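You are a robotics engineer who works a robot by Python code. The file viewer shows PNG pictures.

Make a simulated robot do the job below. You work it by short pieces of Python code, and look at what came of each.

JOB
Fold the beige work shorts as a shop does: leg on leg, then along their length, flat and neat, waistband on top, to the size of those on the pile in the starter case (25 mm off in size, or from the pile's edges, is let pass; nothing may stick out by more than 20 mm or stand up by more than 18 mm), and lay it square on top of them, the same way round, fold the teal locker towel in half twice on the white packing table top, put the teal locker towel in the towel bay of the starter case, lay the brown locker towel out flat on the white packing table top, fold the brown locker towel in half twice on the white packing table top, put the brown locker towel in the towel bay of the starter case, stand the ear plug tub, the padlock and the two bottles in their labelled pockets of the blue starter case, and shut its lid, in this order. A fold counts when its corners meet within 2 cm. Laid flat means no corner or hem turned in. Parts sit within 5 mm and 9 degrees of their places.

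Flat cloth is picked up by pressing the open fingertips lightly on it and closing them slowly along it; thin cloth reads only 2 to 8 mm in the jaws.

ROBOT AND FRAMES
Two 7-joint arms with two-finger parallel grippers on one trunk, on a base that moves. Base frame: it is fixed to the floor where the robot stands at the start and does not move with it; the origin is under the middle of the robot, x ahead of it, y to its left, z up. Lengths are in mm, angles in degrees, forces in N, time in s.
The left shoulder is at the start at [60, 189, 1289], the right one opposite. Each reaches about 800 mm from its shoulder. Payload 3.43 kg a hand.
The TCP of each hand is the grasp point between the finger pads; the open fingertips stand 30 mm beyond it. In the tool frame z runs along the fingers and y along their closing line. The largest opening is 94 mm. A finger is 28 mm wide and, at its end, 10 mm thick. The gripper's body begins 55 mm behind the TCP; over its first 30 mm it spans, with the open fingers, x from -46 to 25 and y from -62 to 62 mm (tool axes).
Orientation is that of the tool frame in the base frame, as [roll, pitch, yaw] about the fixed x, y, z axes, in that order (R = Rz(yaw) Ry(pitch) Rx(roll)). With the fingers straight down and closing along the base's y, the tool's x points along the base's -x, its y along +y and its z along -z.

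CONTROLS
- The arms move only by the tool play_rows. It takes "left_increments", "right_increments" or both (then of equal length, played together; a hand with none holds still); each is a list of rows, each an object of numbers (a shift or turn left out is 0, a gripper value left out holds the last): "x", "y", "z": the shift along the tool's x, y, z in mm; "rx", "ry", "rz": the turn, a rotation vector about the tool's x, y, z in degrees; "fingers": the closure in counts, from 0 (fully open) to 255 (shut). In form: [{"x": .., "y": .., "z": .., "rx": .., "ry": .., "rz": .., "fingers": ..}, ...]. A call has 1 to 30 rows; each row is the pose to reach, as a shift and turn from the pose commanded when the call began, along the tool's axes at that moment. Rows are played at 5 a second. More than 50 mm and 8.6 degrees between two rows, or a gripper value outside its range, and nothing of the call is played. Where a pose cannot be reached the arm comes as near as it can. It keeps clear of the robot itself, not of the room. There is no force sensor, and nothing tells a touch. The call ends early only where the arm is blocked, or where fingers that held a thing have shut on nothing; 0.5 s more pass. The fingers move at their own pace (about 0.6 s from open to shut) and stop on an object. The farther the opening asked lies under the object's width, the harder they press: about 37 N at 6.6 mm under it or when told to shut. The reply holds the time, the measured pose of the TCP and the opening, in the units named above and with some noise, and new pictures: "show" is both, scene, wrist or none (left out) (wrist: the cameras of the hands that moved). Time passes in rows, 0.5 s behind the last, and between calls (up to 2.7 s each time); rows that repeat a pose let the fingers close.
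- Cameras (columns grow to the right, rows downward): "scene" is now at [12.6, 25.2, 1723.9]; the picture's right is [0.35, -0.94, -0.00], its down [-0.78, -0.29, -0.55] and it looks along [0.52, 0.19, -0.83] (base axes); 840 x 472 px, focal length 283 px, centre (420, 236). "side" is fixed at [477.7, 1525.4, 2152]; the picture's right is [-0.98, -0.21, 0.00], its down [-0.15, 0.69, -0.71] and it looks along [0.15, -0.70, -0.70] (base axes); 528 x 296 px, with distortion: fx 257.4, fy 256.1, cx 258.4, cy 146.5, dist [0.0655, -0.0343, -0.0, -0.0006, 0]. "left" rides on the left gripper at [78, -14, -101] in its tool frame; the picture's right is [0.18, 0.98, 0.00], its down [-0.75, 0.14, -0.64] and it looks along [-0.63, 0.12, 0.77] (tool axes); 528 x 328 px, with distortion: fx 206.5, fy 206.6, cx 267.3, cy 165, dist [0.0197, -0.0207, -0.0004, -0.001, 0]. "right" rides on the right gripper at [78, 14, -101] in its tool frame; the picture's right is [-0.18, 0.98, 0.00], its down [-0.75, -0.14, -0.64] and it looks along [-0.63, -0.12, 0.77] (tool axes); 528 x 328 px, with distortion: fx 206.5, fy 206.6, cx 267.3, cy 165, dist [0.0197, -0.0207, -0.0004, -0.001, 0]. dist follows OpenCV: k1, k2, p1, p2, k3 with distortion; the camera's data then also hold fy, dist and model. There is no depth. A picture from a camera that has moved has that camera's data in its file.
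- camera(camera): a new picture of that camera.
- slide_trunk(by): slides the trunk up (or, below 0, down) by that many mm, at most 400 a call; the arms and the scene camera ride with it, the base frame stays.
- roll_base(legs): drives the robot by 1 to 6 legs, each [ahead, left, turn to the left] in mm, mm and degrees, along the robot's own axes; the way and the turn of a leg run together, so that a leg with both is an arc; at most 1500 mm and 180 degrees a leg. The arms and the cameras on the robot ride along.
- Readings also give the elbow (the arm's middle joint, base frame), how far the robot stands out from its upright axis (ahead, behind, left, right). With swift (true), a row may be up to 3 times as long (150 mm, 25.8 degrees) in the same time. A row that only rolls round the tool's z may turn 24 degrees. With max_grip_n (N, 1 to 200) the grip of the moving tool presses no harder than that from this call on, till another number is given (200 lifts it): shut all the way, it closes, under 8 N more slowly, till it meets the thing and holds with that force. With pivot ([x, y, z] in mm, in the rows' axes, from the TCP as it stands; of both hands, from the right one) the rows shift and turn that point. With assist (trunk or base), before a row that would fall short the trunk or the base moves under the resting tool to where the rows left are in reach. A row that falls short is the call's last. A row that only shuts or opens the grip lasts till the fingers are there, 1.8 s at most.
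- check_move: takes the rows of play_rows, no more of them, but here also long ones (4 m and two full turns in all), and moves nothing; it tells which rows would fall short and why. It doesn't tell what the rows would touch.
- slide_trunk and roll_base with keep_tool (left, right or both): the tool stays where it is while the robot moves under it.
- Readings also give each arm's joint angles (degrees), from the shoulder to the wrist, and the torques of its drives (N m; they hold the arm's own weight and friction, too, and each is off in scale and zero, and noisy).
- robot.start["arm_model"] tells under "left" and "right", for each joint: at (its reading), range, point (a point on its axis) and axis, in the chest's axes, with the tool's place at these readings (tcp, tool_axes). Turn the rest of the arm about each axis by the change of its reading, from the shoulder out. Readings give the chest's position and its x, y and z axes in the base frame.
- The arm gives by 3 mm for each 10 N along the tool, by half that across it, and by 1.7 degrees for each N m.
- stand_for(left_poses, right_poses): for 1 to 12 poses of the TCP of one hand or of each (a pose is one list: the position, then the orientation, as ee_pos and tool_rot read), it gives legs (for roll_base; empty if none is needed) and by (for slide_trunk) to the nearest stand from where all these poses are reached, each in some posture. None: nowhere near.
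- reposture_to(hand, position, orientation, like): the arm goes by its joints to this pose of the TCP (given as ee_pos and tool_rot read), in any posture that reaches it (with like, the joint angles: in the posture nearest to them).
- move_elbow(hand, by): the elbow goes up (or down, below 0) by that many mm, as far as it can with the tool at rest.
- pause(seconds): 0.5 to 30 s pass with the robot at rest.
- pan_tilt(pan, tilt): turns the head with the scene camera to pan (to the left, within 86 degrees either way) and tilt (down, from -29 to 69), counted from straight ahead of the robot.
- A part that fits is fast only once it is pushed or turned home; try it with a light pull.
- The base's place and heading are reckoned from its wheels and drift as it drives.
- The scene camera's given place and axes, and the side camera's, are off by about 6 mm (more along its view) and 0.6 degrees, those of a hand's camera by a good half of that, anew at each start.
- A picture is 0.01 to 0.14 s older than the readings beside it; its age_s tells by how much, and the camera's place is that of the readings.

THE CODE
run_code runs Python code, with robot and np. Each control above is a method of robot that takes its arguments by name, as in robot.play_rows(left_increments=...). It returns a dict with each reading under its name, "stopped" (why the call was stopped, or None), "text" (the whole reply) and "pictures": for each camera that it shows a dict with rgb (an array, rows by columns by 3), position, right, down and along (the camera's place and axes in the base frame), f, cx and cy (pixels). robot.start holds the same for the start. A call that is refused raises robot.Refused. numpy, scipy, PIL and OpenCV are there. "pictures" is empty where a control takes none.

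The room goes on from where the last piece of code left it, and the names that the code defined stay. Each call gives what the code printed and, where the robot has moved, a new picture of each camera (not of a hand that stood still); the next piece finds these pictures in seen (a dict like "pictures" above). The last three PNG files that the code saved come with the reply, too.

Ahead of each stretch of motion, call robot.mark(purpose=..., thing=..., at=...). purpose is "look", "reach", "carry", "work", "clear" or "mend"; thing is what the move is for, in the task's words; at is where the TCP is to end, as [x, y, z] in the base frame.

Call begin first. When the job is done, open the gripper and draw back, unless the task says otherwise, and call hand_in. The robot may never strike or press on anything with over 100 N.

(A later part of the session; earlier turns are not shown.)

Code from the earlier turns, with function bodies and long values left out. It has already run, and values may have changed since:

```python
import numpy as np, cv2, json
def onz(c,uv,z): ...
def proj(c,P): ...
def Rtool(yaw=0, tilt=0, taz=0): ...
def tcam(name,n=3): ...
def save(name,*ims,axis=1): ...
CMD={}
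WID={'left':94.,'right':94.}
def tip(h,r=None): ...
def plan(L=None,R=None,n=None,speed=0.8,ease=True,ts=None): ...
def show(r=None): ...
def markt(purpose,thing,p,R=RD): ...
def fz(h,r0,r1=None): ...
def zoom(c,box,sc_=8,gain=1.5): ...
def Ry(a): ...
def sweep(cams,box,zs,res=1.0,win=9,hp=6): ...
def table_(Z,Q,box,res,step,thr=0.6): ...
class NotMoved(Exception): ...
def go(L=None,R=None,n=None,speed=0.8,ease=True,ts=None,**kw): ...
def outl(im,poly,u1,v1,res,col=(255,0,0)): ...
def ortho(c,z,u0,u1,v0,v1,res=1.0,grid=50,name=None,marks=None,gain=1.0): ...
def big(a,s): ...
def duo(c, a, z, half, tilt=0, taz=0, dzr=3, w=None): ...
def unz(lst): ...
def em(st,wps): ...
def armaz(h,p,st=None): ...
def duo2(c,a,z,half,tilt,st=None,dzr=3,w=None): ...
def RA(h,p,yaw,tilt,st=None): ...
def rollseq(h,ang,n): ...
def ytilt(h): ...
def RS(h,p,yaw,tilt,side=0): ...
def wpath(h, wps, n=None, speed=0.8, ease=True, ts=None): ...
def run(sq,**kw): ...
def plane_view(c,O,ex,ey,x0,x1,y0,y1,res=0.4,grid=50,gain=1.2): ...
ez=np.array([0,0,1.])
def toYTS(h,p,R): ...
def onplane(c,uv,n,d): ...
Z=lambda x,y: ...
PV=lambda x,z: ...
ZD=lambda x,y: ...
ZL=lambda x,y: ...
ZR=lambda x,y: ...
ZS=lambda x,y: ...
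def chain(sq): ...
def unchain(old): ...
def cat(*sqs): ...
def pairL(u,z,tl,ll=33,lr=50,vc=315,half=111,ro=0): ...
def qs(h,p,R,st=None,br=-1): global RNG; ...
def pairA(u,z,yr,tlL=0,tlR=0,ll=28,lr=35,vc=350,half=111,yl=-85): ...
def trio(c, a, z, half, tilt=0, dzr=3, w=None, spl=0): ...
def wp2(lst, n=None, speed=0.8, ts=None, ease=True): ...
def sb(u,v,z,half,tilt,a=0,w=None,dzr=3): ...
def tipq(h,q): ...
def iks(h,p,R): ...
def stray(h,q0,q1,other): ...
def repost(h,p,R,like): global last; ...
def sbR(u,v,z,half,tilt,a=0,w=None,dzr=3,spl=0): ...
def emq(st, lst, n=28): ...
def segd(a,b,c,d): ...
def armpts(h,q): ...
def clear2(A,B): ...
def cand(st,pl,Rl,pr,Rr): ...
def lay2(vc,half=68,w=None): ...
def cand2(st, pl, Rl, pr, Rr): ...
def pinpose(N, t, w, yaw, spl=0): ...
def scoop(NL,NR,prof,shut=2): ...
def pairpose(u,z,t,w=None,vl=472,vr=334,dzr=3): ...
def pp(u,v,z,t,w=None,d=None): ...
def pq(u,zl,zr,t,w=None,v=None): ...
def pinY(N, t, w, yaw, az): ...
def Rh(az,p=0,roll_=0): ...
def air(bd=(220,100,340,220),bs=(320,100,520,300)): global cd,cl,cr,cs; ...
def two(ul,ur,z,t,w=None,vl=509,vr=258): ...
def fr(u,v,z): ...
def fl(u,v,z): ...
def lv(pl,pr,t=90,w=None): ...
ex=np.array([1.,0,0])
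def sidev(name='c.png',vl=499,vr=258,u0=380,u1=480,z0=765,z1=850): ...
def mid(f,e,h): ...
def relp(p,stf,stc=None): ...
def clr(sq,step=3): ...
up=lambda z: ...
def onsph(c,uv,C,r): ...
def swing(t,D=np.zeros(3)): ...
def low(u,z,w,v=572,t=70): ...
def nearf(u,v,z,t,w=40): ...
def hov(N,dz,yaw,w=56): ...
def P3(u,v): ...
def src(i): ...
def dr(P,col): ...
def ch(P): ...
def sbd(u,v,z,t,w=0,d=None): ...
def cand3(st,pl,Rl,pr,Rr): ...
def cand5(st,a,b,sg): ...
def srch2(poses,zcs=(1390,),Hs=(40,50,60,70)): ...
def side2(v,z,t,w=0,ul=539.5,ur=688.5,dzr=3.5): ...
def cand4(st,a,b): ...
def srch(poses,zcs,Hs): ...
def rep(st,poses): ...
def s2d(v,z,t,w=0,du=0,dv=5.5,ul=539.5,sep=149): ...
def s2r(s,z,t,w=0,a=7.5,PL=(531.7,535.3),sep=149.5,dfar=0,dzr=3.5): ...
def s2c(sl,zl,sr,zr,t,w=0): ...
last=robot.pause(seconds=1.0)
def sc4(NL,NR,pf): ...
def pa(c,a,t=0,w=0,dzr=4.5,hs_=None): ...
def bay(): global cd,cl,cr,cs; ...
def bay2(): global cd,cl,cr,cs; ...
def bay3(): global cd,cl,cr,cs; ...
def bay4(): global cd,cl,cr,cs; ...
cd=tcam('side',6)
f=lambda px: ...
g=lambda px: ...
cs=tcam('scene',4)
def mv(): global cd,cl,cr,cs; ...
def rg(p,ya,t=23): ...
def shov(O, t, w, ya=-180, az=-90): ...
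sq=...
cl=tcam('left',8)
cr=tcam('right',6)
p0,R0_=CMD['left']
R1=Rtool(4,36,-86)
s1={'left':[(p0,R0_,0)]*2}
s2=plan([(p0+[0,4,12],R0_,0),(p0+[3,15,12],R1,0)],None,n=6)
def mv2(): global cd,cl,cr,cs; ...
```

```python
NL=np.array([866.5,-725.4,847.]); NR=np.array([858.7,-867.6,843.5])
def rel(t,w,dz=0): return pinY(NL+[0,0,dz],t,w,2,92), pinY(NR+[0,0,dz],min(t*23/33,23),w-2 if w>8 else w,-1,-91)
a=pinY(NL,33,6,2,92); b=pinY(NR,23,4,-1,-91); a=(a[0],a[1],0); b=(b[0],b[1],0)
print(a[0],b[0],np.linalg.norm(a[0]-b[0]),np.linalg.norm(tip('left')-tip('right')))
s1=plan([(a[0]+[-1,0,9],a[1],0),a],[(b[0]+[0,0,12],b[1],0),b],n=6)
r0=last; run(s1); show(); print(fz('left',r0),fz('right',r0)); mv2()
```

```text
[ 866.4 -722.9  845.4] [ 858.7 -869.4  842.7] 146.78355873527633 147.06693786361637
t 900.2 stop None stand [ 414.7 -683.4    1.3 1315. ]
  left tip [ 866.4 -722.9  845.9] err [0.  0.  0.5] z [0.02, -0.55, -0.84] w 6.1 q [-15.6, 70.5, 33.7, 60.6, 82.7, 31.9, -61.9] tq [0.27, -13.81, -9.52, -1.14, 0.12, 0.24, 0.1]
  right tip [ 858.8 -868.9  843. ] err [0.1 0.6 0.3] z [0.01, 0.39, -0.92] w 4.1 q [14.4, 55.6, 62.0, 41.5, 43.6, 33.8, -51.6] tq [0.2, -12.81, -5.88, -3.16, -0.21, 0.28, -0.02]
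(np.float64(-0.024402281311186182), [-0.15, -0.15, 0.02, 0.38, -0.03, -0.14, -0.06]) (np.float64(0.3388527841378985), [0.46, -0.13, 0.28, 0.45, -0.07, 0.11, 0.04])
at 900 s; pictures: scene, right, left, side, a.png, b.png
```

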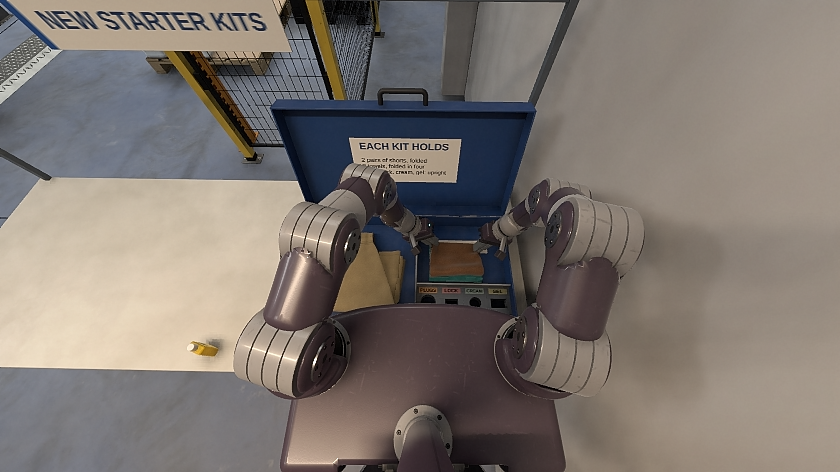

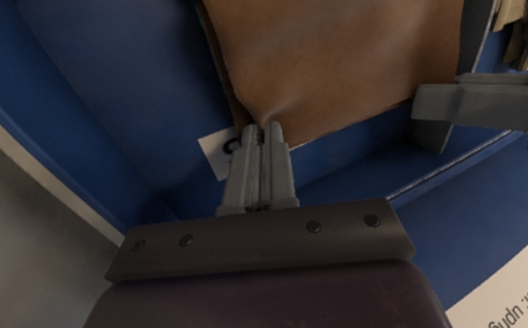

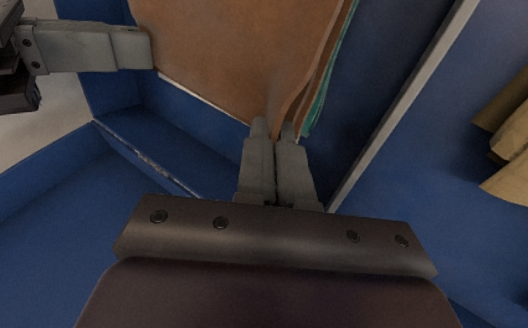

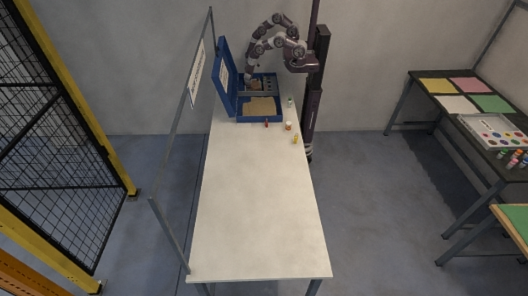

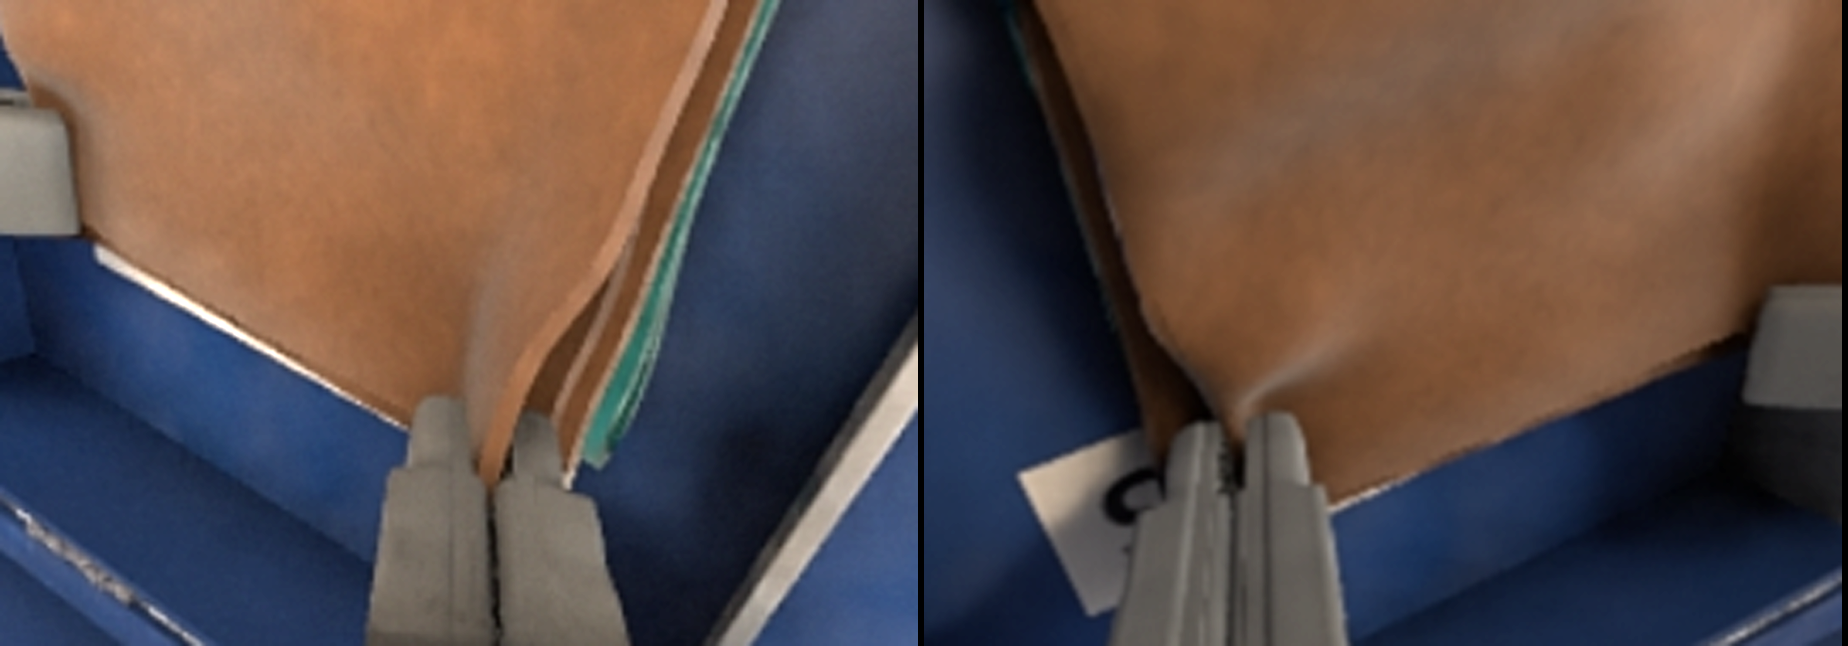

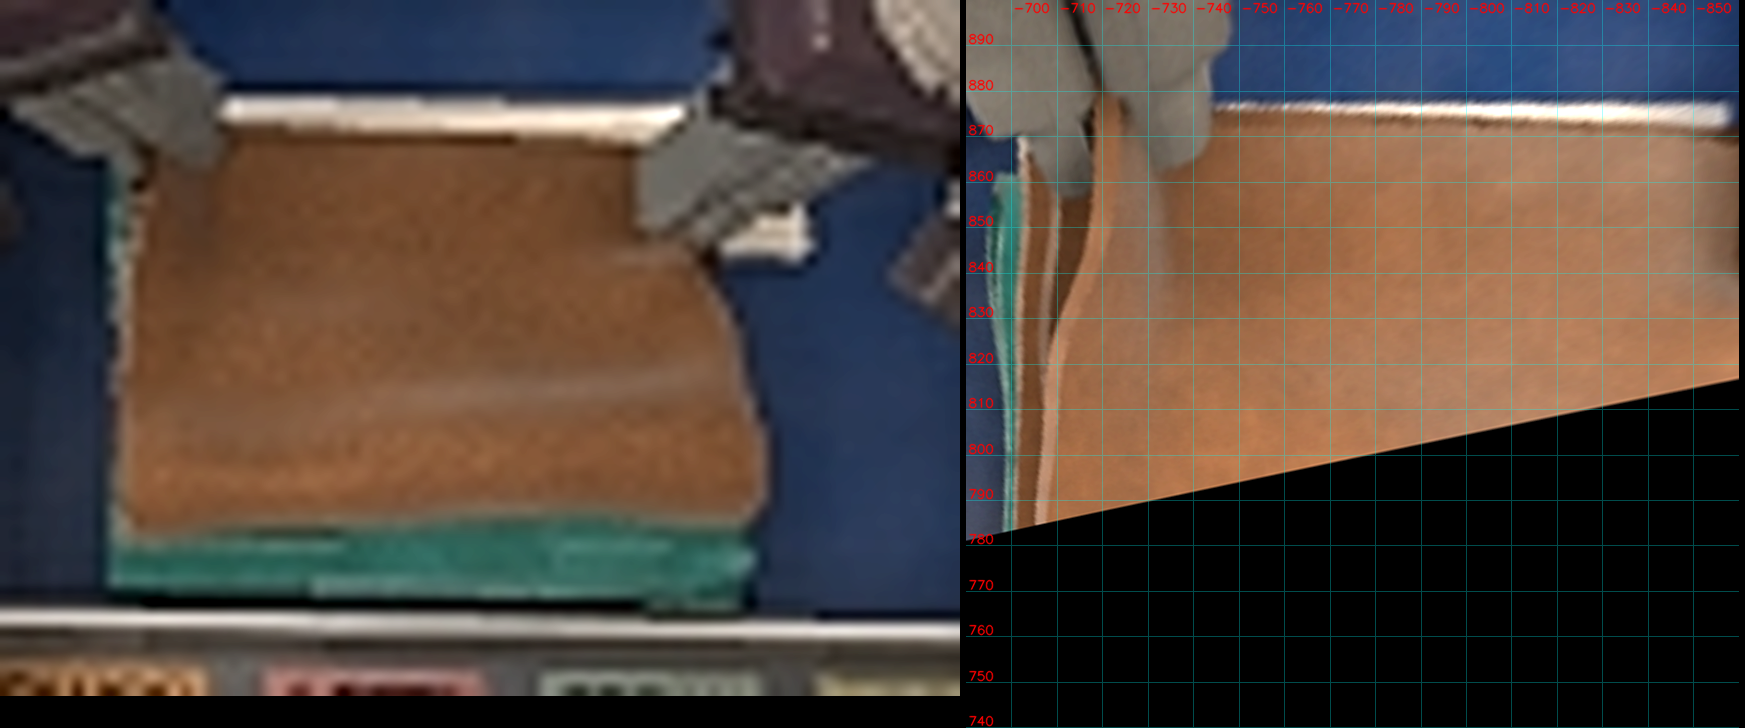

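```python
pf=[(28,13,0),(22,17,0),(16,23,0),(11,29,0),(7,35,0)]
s1={'left':[pinY(NL+[0,0,-0.5],t,w,2,92) for t,w,dz in pf],'right':[pinY(NR+[0,0,-1],t*23/33,w-1,-1,-91) for t,w,dz in pf]}
old=chain(s1)
a=s1['left'][-1]; b=s1['right'][-1]
s2=plan([(a[0]+[0,0,18],a[1],35),(a[0]+[0,2,45],a[1],44)],[(b[0]+[0,0,18],b[1],34),(b[0]+[0,-2,48],b[1],44)],n=5); unchain(old)
sq=cat(s1,s2); print(clr(sq,2)); markt('clear','brown locker towel',sq['left'][-1][0],sq['left'][-1][1])
run(sq); show()
cl=tcam('left',8); cr=tcam('right',8); cs=tcam('scene',6)
save('a.png',zoom(cl,(170,0,370,170),4.6,1.8),zoom(cr,(170,0,370,170),4.6,1.6))
save('b.png',ortho(cl,836,740,900,-800,-680,0.17,10,gain=1.8),ortho(cr,840,740,900,-920,-790,0.17,10,gain=1.6))
save('c.png',zoom(cs,(420,232,500,290),14,1.6)); print(cl['position'],cr['position'])
```

```text
[(241, 23, 27), (212, 19, 23), (203, 21, 23), (204, 21, 24), (207, 23, 24)]
t 902.8 stop None stand [ 414.7 -683.4    1.3 1315. ]
  left tip [ 866.2 -706.   889.4] err [0.3 0.  0.1] z [0.01, -0.12, -0.99] w 44.9 q [-26.2, 71.3, 4.8, 85.8, 23.4, 15.8, 4.7] tq [-0.55, -15.7, -10.71, -1.64, 0.01, -0.03, 0.11]
  right tip [ 858.3 -886.8  888.5] err [-0.1 -0.3 -0.5] z [0.01, 0.09, -1.0] w 44.5 q [6.5, 43.2, 56.1, 62.8, 16.2, 18.7, -19.7] tq [-1.08, -12.42, -6.42, -2.81, -0.12, 0.15, 0.05]
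[ 788.3 -708.4 1022.6] [ 779.2 -882.  1019.5]
at 903 s; pictures: scene, right, left, side, a.png, b.png, c.png
```

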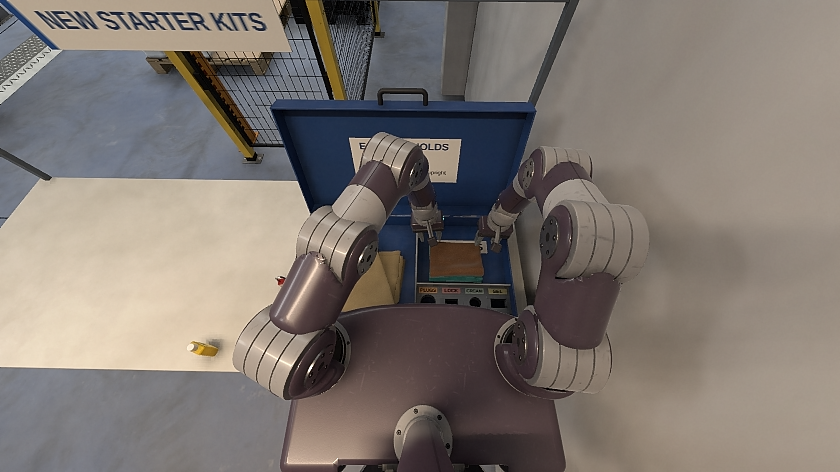

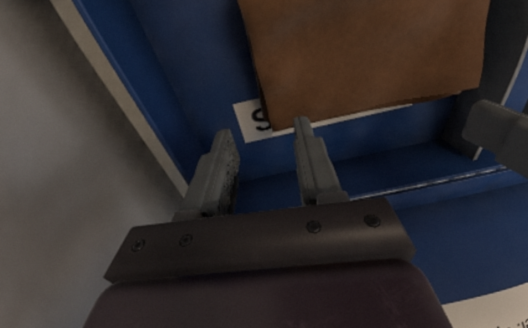

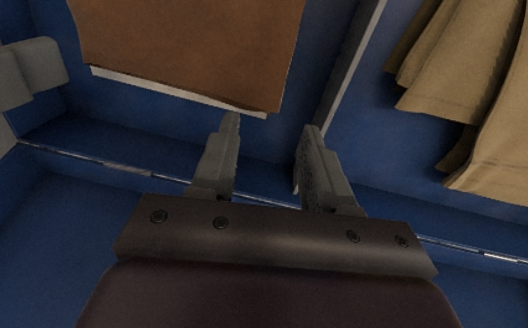

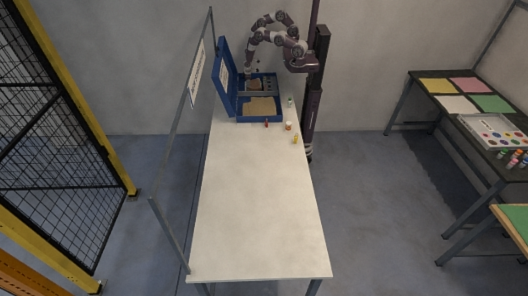

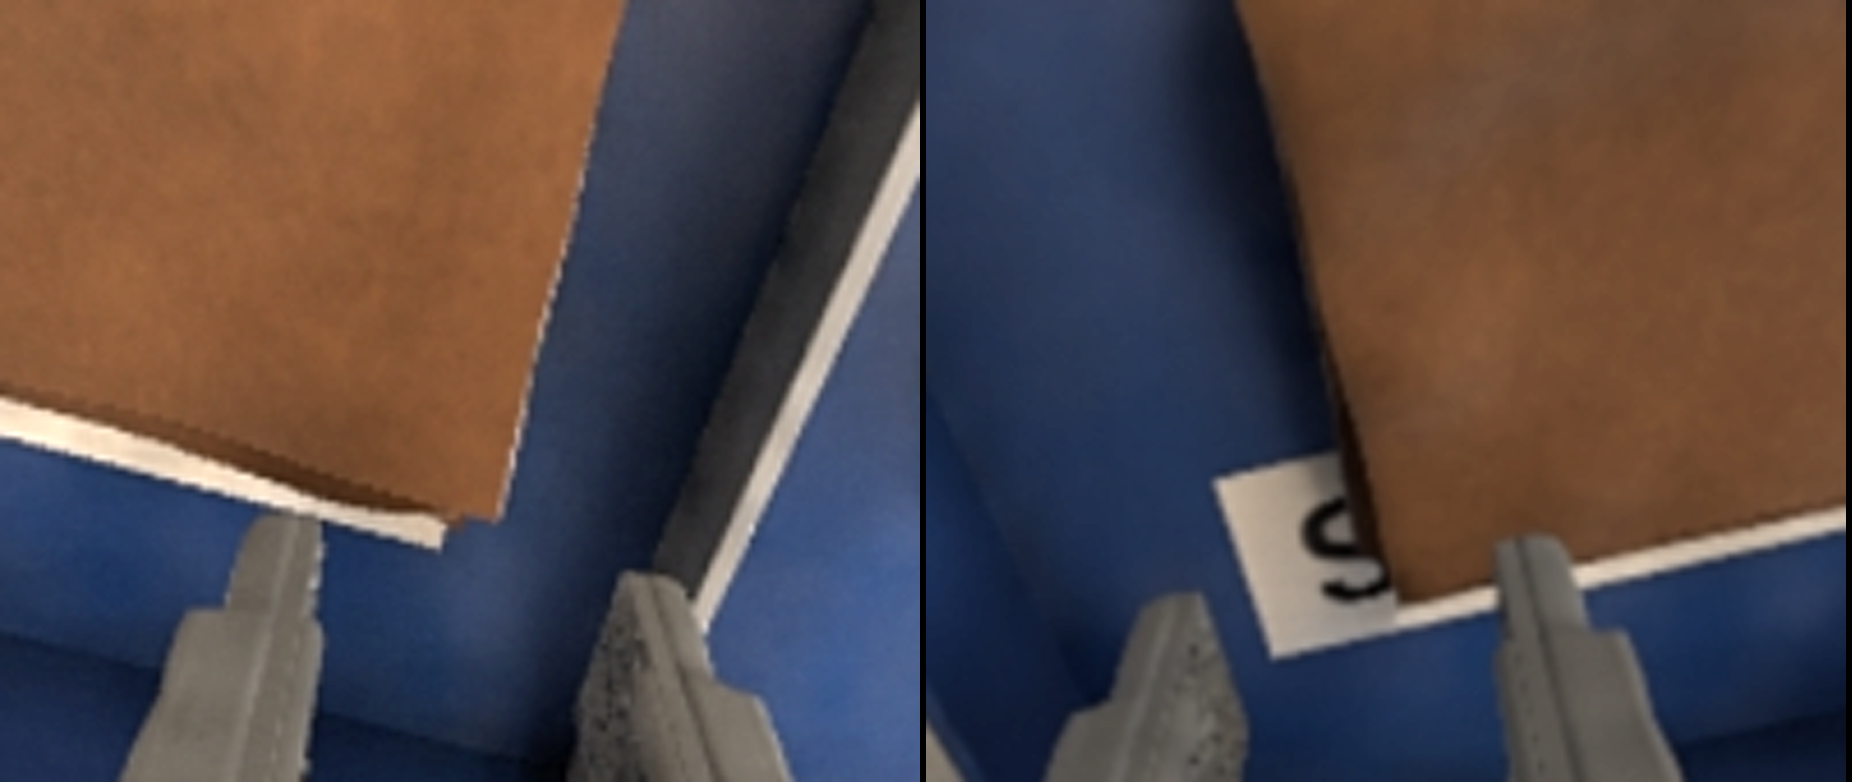

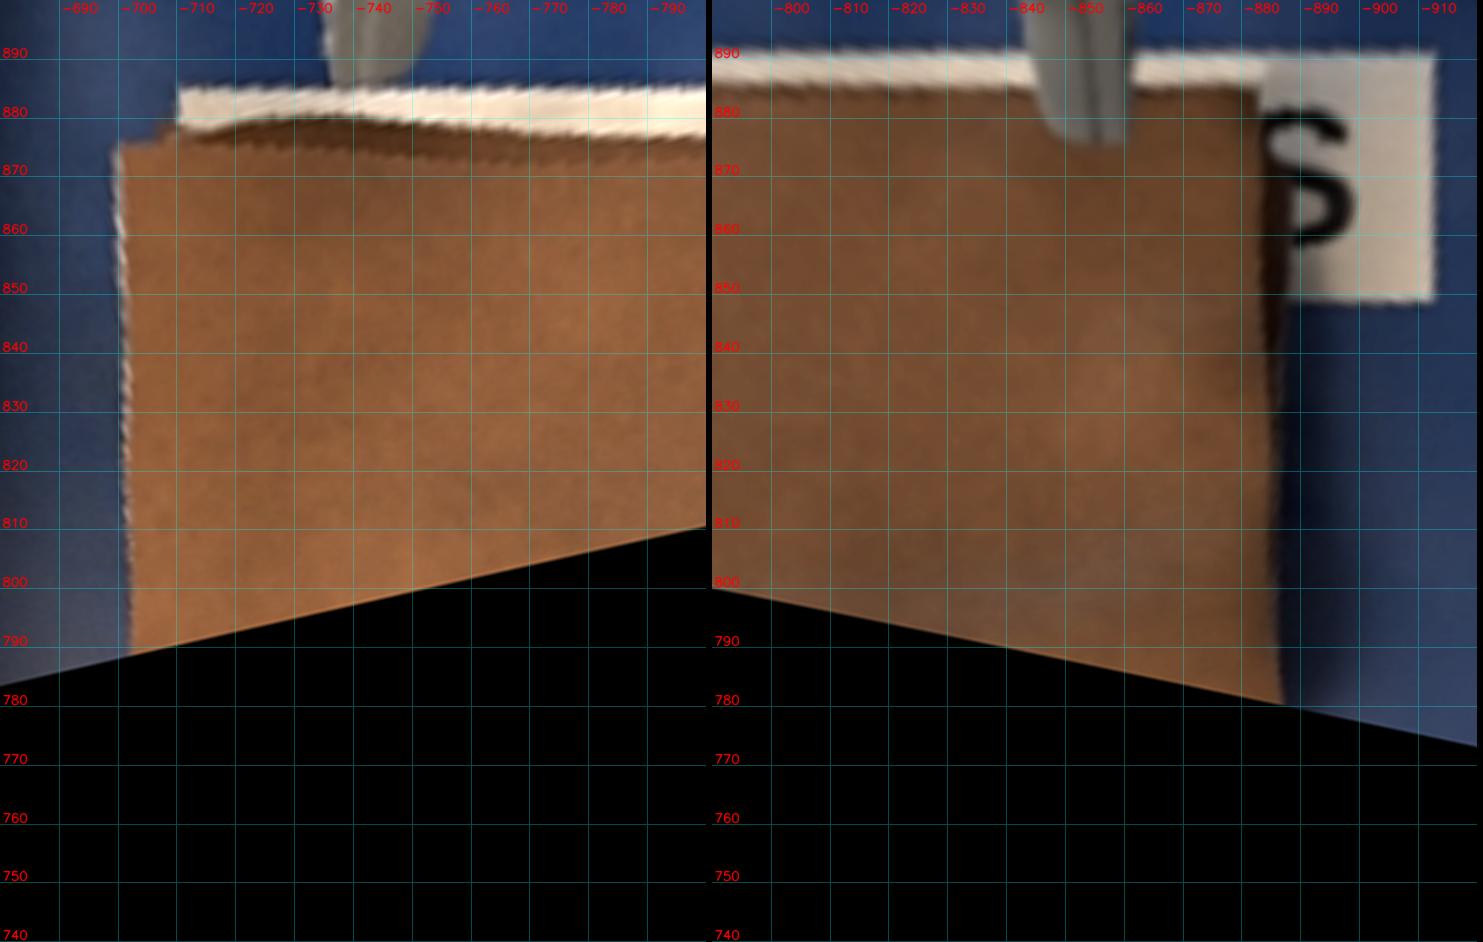

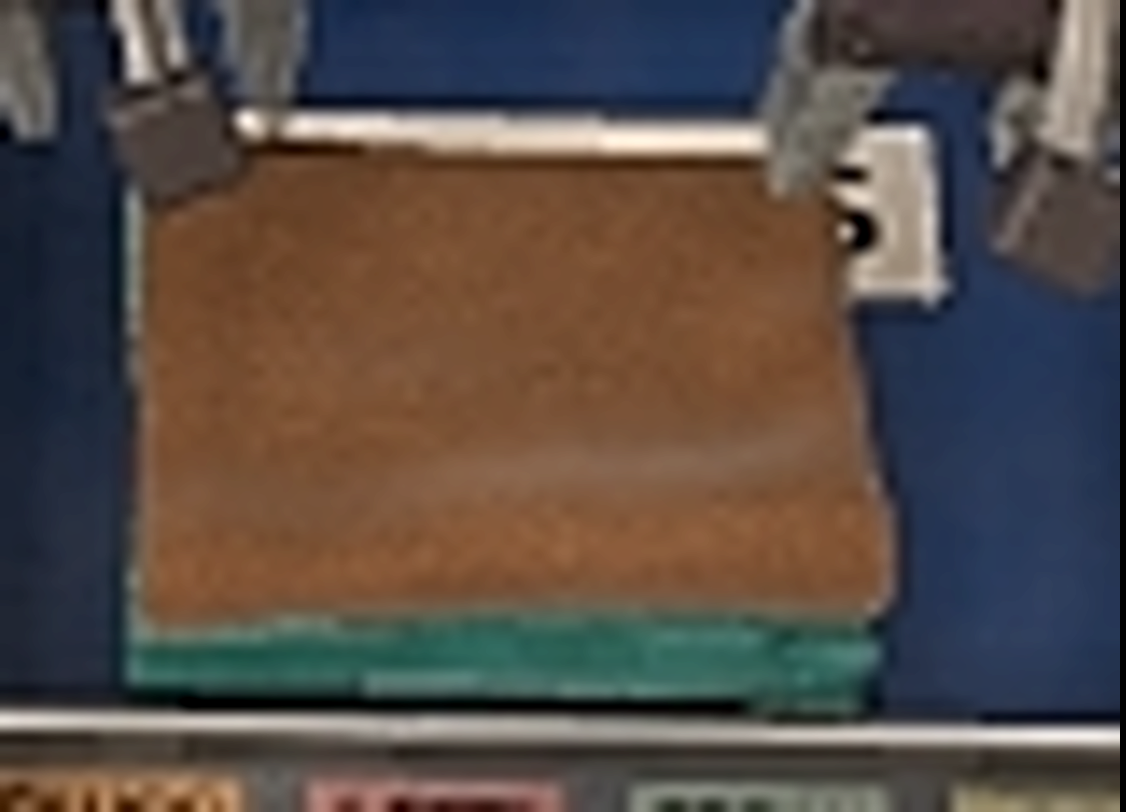

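```python
save('a.png',zoom(cr,(390,60,510,130),10,1.9),axis=0)
save('b.png',ortho(cr,845,820,910,-760,-660,0.12,10,gain=1.9),ortho(cl,845,820,910,-760,-660,0.12,10,gain=1.9))
print('label far-left (left cam)',onz(cl,(170+441/4.6-.39,548/4.6-.39),804),'far-right (right cam)',onz(cr,(170+(1272-926)/4.6-.39,660/4.6-.39),804), 'far-right (left cam)',onz(cl,(92,76),804))
```

```text
label far-left (left cam) [ 901.1 -710.3  804. ] far-right (right cam) [ 914. -919.  804.] far-right (left cam) [ 903.8 -909.   804. ]
at 903 s; pictures: a.png, b.png
```

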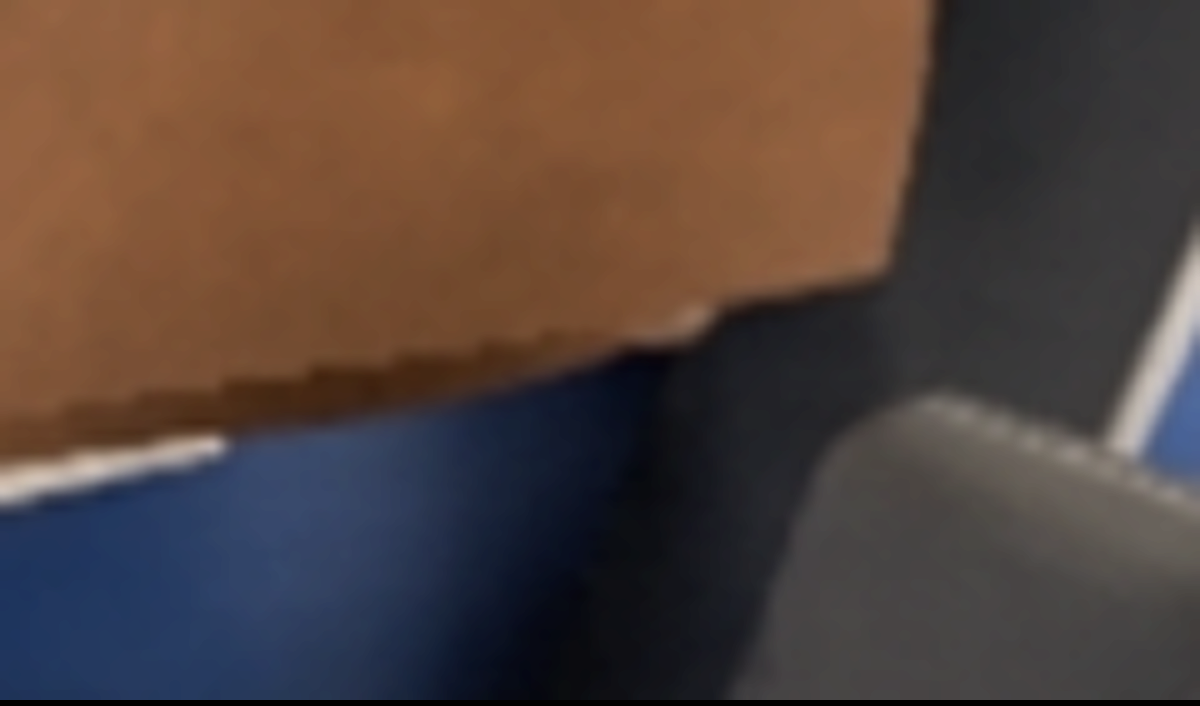

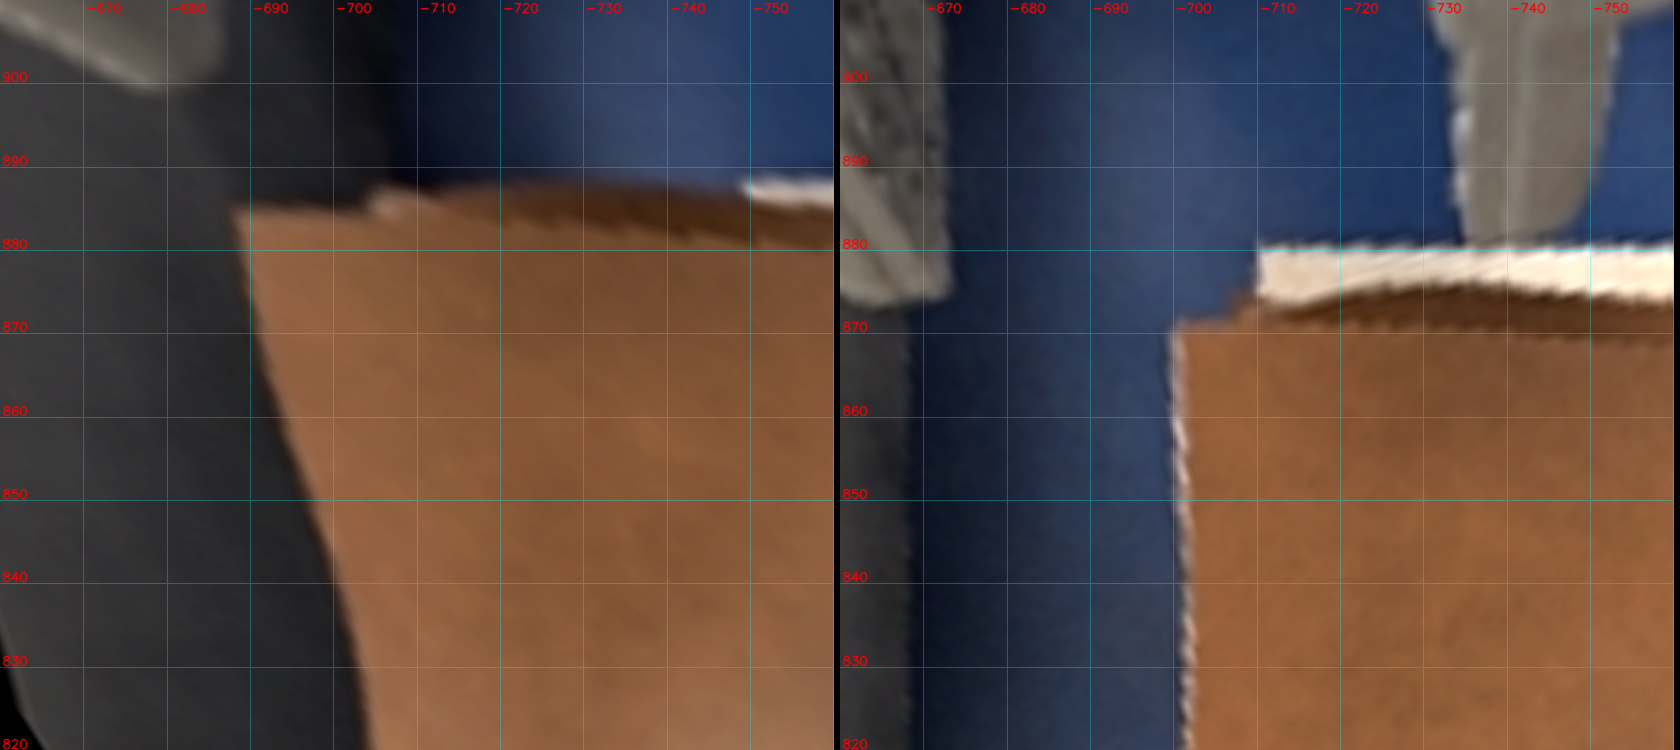

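```python
Ra=Rtool(0); pl=np.array([858,-717,836.]); pr=np.array([866,-866,841.])
markt('work','brown locker towel',pl,Ra); r0=last
s1=plan([(pl+[0,0,38],Ra,14),(pl,Ra,14)],[(pr+[0,0,36],Ra,14),(pr,Ra,14)],n=8); print(clr(s1,3))
run(s1); show(); print(fz('left',r0),fz('right',r0))
cl=tcam('left',5); cr=tcam('right',5)
save('a.png',zoom(cl,(190,40,370,170),5,1.8),zoom(cr,(170,40,350,170),5,1.6))
```

```text
[(160, 20, 20), (149, 22, 19), (149, 22, 19)]
t 905.4 stop None stand [ 414.7 -683.4    1.3 1315. ]
  left tip [ 858.  -716.6  836.3] err [0.  0.4 0.3] z [0.0, 0.0, -1.0] w 13.9 q [-31.3, 82.6, 2.0, 75.9, -0.4, 19.2, 30.7] tq [-0.73, -15.28, -10.17, -1.89, 0.21, 0.22, -0.12]
  right tip [ 866.  -866.   841.1] err [0.  0.  0.1] z [0.0, 0.0, -1.0] w 13.6 q [0.2, 55.7, 50.5, 57.3, 0.4, 16.4, 0.6] tq [-0.82, -13.47, -5.79, -2.44, -0.16, 0.07, -0.04]
(np.float64(1.052343840471739), [-0.18, 0.42, 0.54, -0.25, 0.2, 0.25, -0.23]) (np.float64(-0.9011070440333472), [0.26, -1.05, 0.63, 0.37, -0.04, -0.08, -0.09])
at 906 s; pictures: scene, right, left, side, a.png
```

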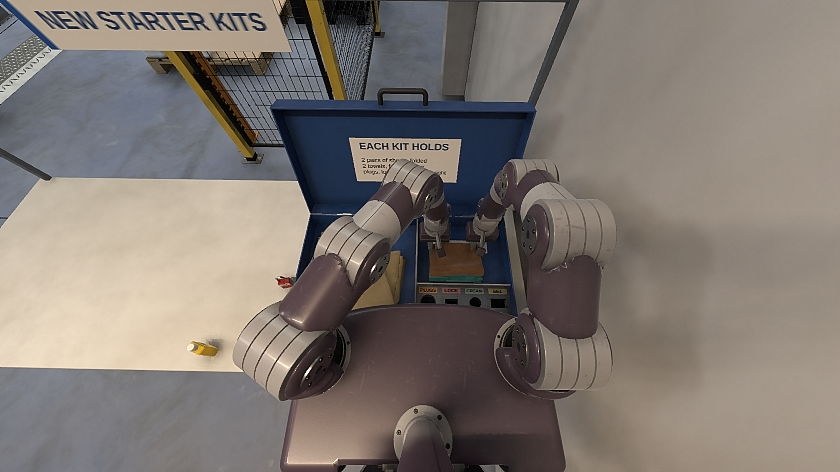

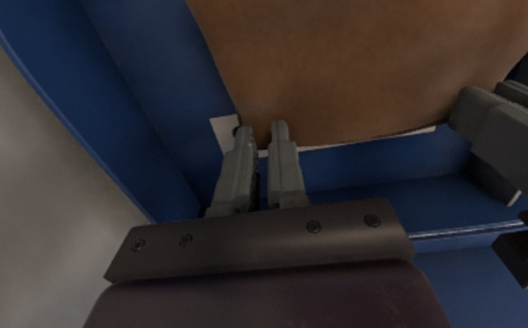

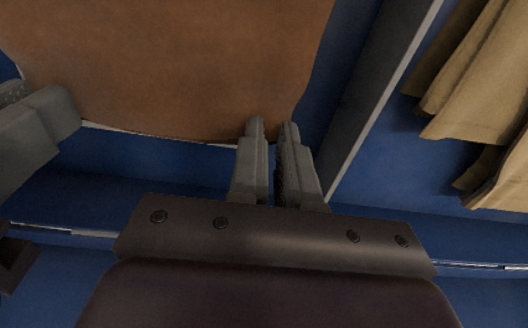

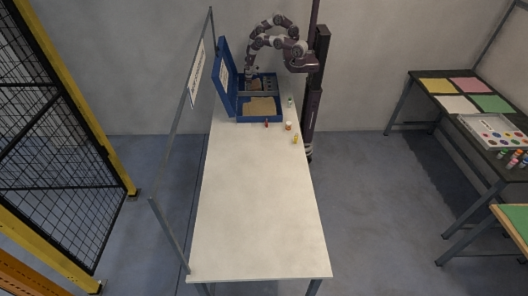

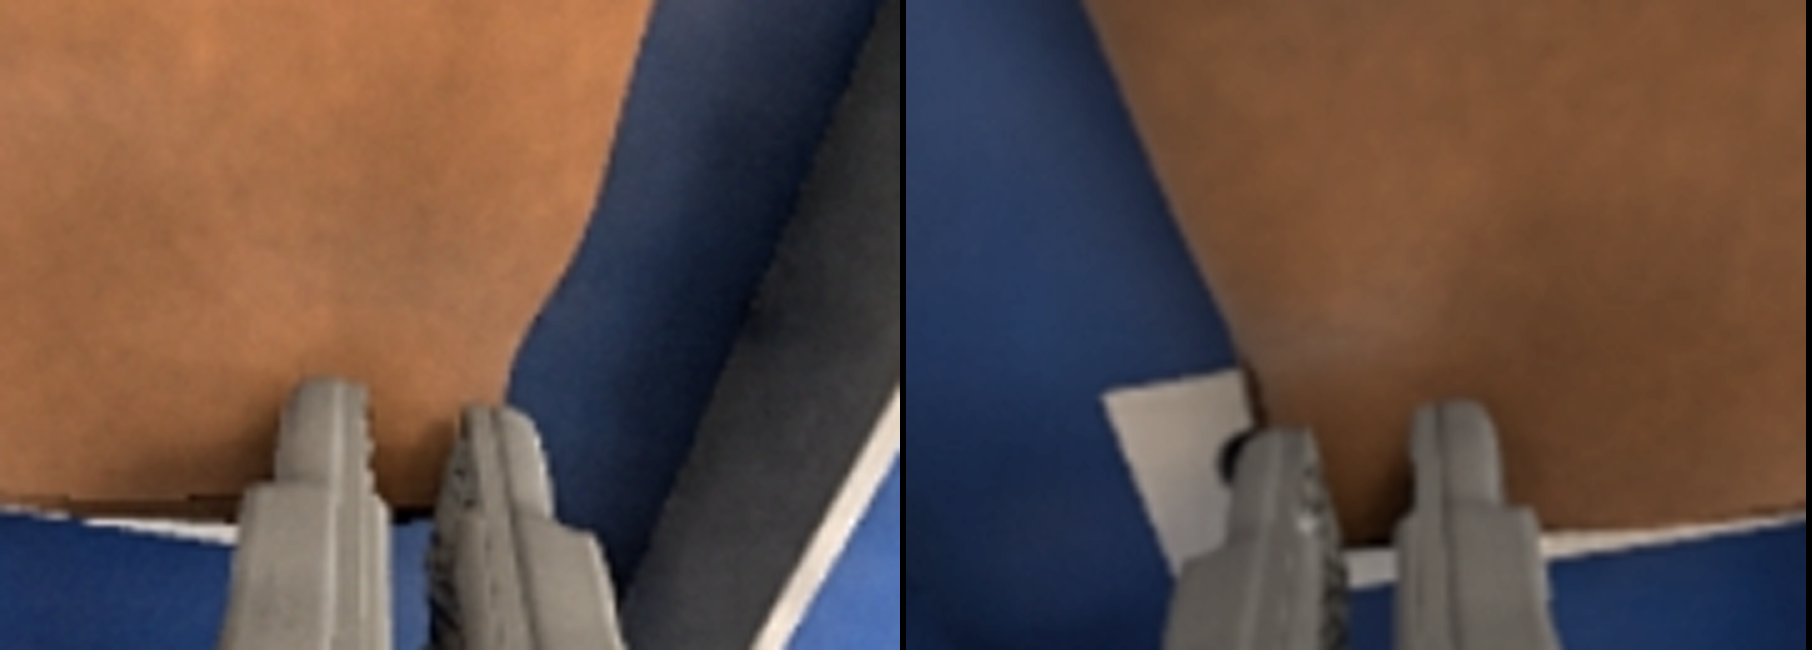

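```python
r0=last
run(plan([(pl-[0,0,3.5],Ra,14)],[(pr-[0,0,3.5],Ra,14)],n=3)); print(fz('left',r0),fz('right',r0))
markt('clear','brown locker towel',(850,-640,905),Ra)
go([(pl+[0,0,30],Ra,14),((856,-690,895),Ra,40),((850,-625,905),Ra,76)],[(pr+[0,0,30],Ra,14),((864,-864,895),Ra,30),((858,-850,905),Ra,44)],n=9); show()
cl=tcam('left',10); cr=tcam('right',8); cs=tcam('scene',6)
p=proj(cl,[866,-704,840]).astype(int); print(p)
save('a.png',zoom(cl,(p[0]-50,max(0,p[1]-90),p[0]+70,p[1]+25),8,1.9))
save('b.png',ortho(cr,845,820,910,-760,-660,0.12,10,gain=1.9),plane_view(cl,np.array([0,-702.,0]),ex,ez,770,890,795,875,0.12,10,1.9)); print(cl['position'],cr['position'])
```

```text
(np.float64(2.786221338321078), [0.34, 1.31, 0.54, 0.69, -0.21, -0.27, 0.08]) (np.float64(1.179921516794971), [0.37, 0.93, -0.15, -0.49, 0.06, 0.05, 0.02])
t 909.0 stop None stand [ 414.7 -683.4    1.3 1314.9]
  left tip [ 849.7 -624.2  905. ] err [-0.3  0.8  0. ] z [0.0, -0.01, -1.0] w 76.2 q [-20.1, 64.5, 7.8, 95.5, 1.3, 11.8, 17.8] tq [-0.51, -14.67, -9.85, -1.05, 0.01, 0.02, 0.08]
  right tip [ 857.9 -849.6  905.4] err [-0.1  0.4  0.4] z [0.01, -0.0, -1.0] w 43.5 q [-2.3, 41.0, 53.2, 68.1, -0.4, 17.3, 3.9] tq [-0.15, -12.47, -6.63, -2.88, -0.07, 0.18, -0.05]
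[183  97]
[ 772.  -639.6 1037.3] [ 778.7 -834.4 1035.3]
at 909 s; pictures: scene, right, left, side, a.png, b.png
```

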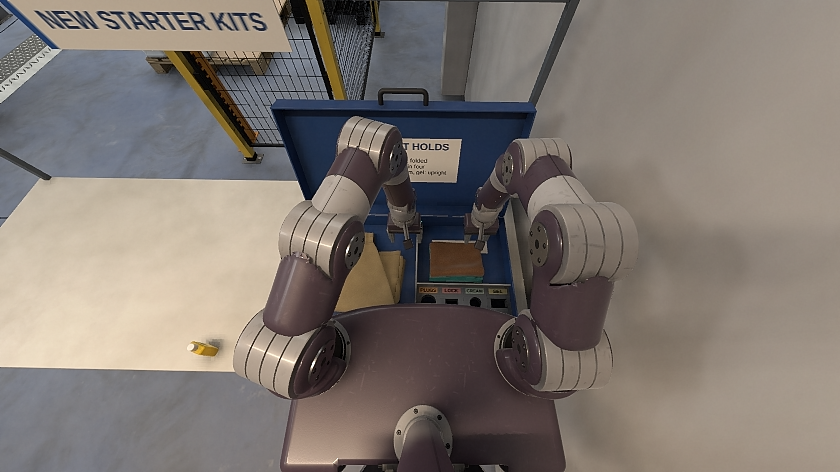

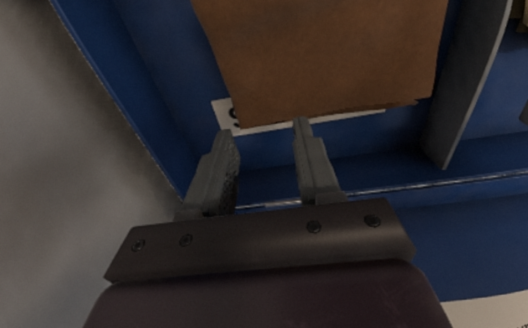

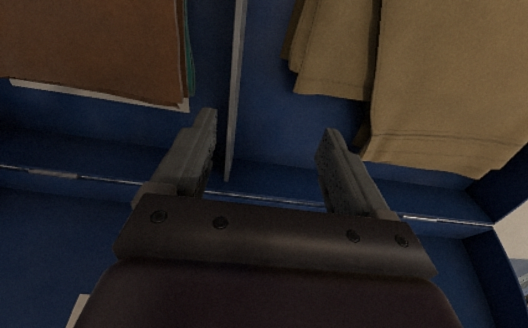

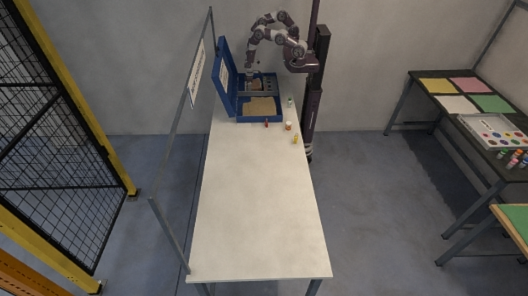

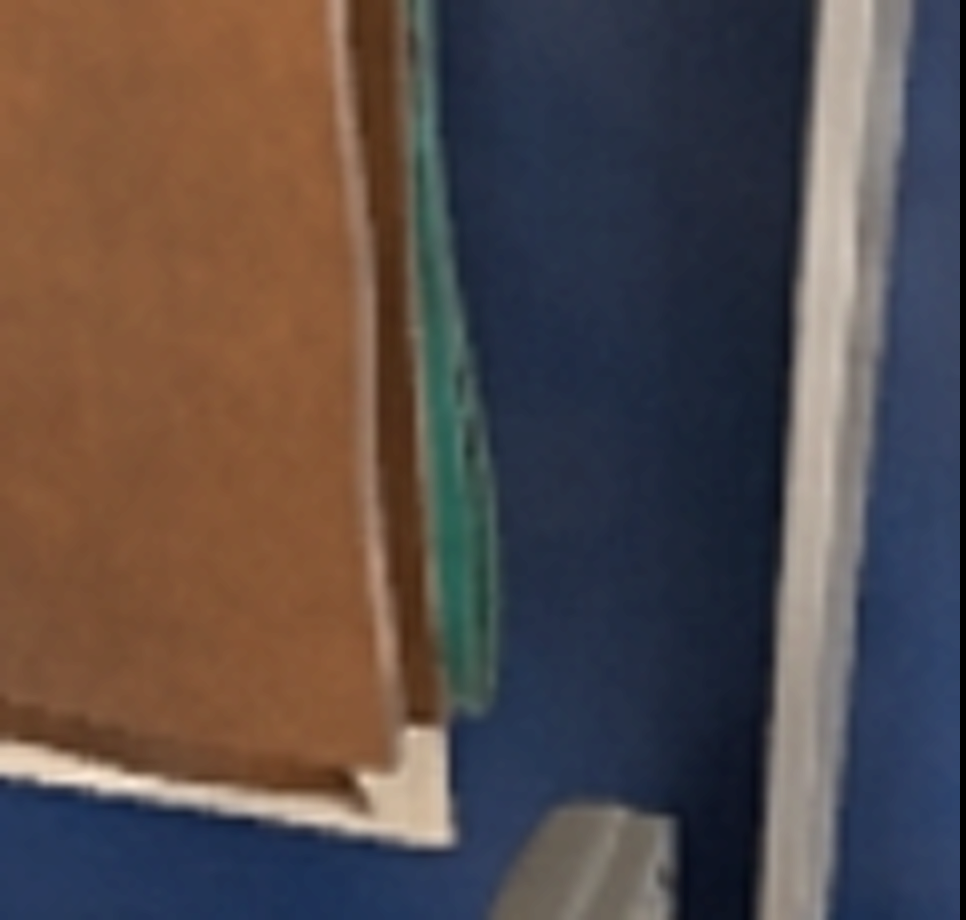

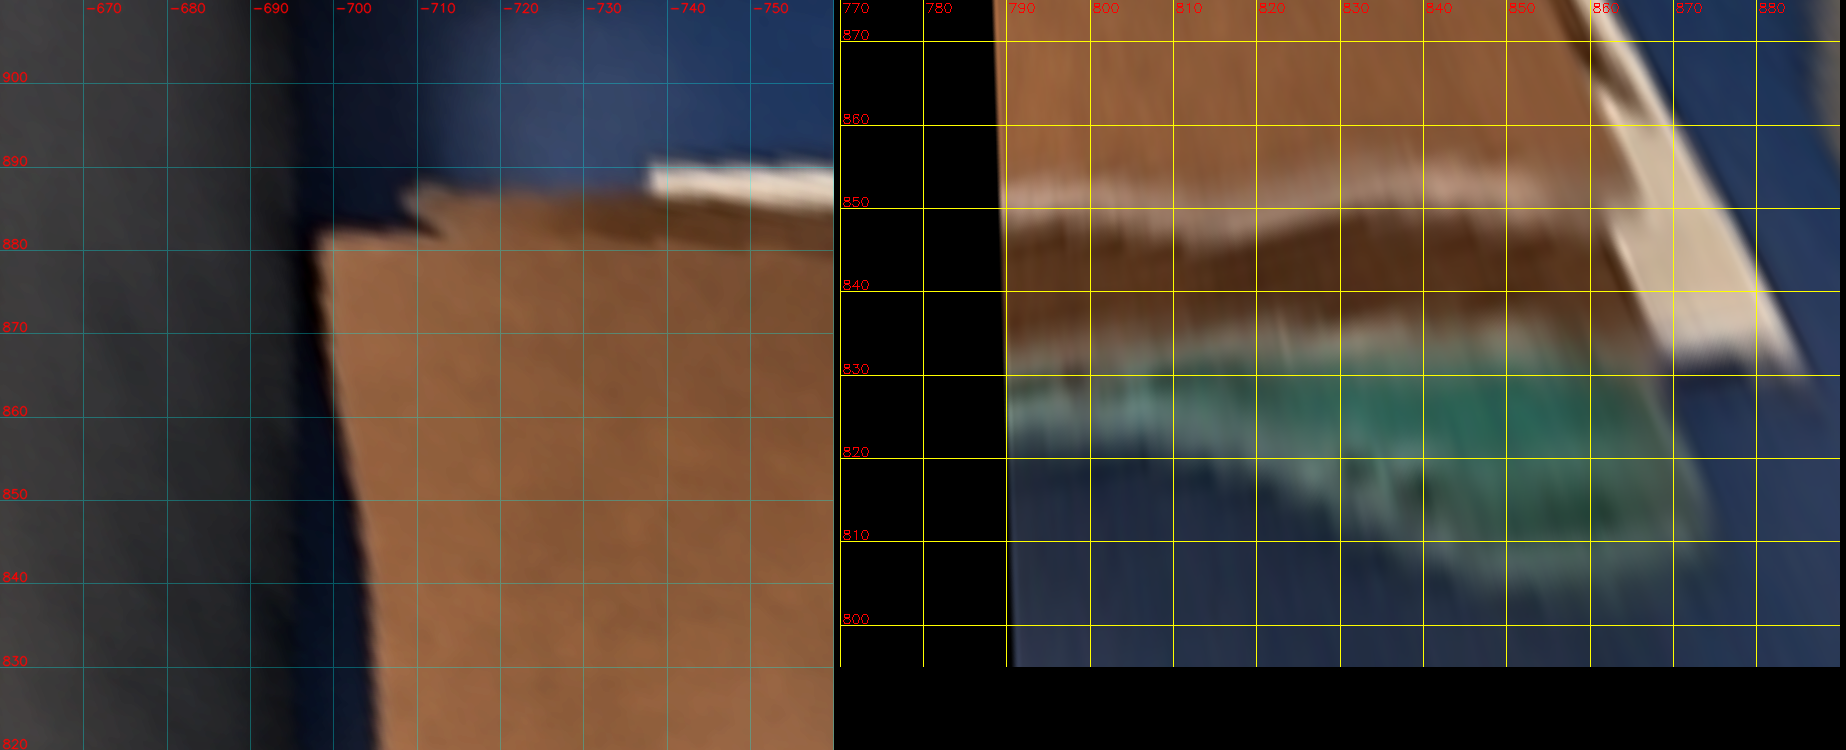

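```python
CLh,CRh=cl,cr
markt('reach','ear plug tub',(546,-188,830),Ra)
go([((852,-490,912),Ra,76)],None,n=6); show()
cl=tcam('left',14); CLi=cl; print(cl['position'])
p=proj(cl,[866,-704,840]).astype(int); print(p)
save('a.png',zoom(cl,(max(0,p[0]-40),max(0,p[1]-70),p[0]+50,p[1]+20),11,2.2))
save('b.png',plane_view(cl,np.array([0,-702.,0]),ex,ez,770,890,795,875,0.13,10,2.2),plane_view(CLh,np.array([0,-702.,0]),ex,ez,770,890,795,875,0.13,10,1.9))
```

```text
t 911.1 stop None stand [ 414.7 -683.4    1.3 1314.9]
  left tip [ 852.  -490.1  912. ] err [-0.  -0.1 -0. ] z [-0.0, -0.0, -1.0] w 76.2 q [-0.5, 60.8, 10.7, 99.5, 0.2, 8.9, -0.8] tq [-0.74, -13.85, -9.85, -0.81, 0.01, 0.04, 0.05]
  right tip [ 858.  -849.4  905.4] err [-0.   0.6  0.4] z [0.0, -0.0, -1.0] w 43.5 q [-2.3, 41.0, 53.2, 68.1, -0.3, 17.3, 3.7] tq [-0.6, -13.08, -6.51, -2.8, -0.14, 0.07, 0.07]
[ 774.5 -506.  1044.5]
[37 68]
at 911 s; pictures: scene, left, side, a.png, b.png
```

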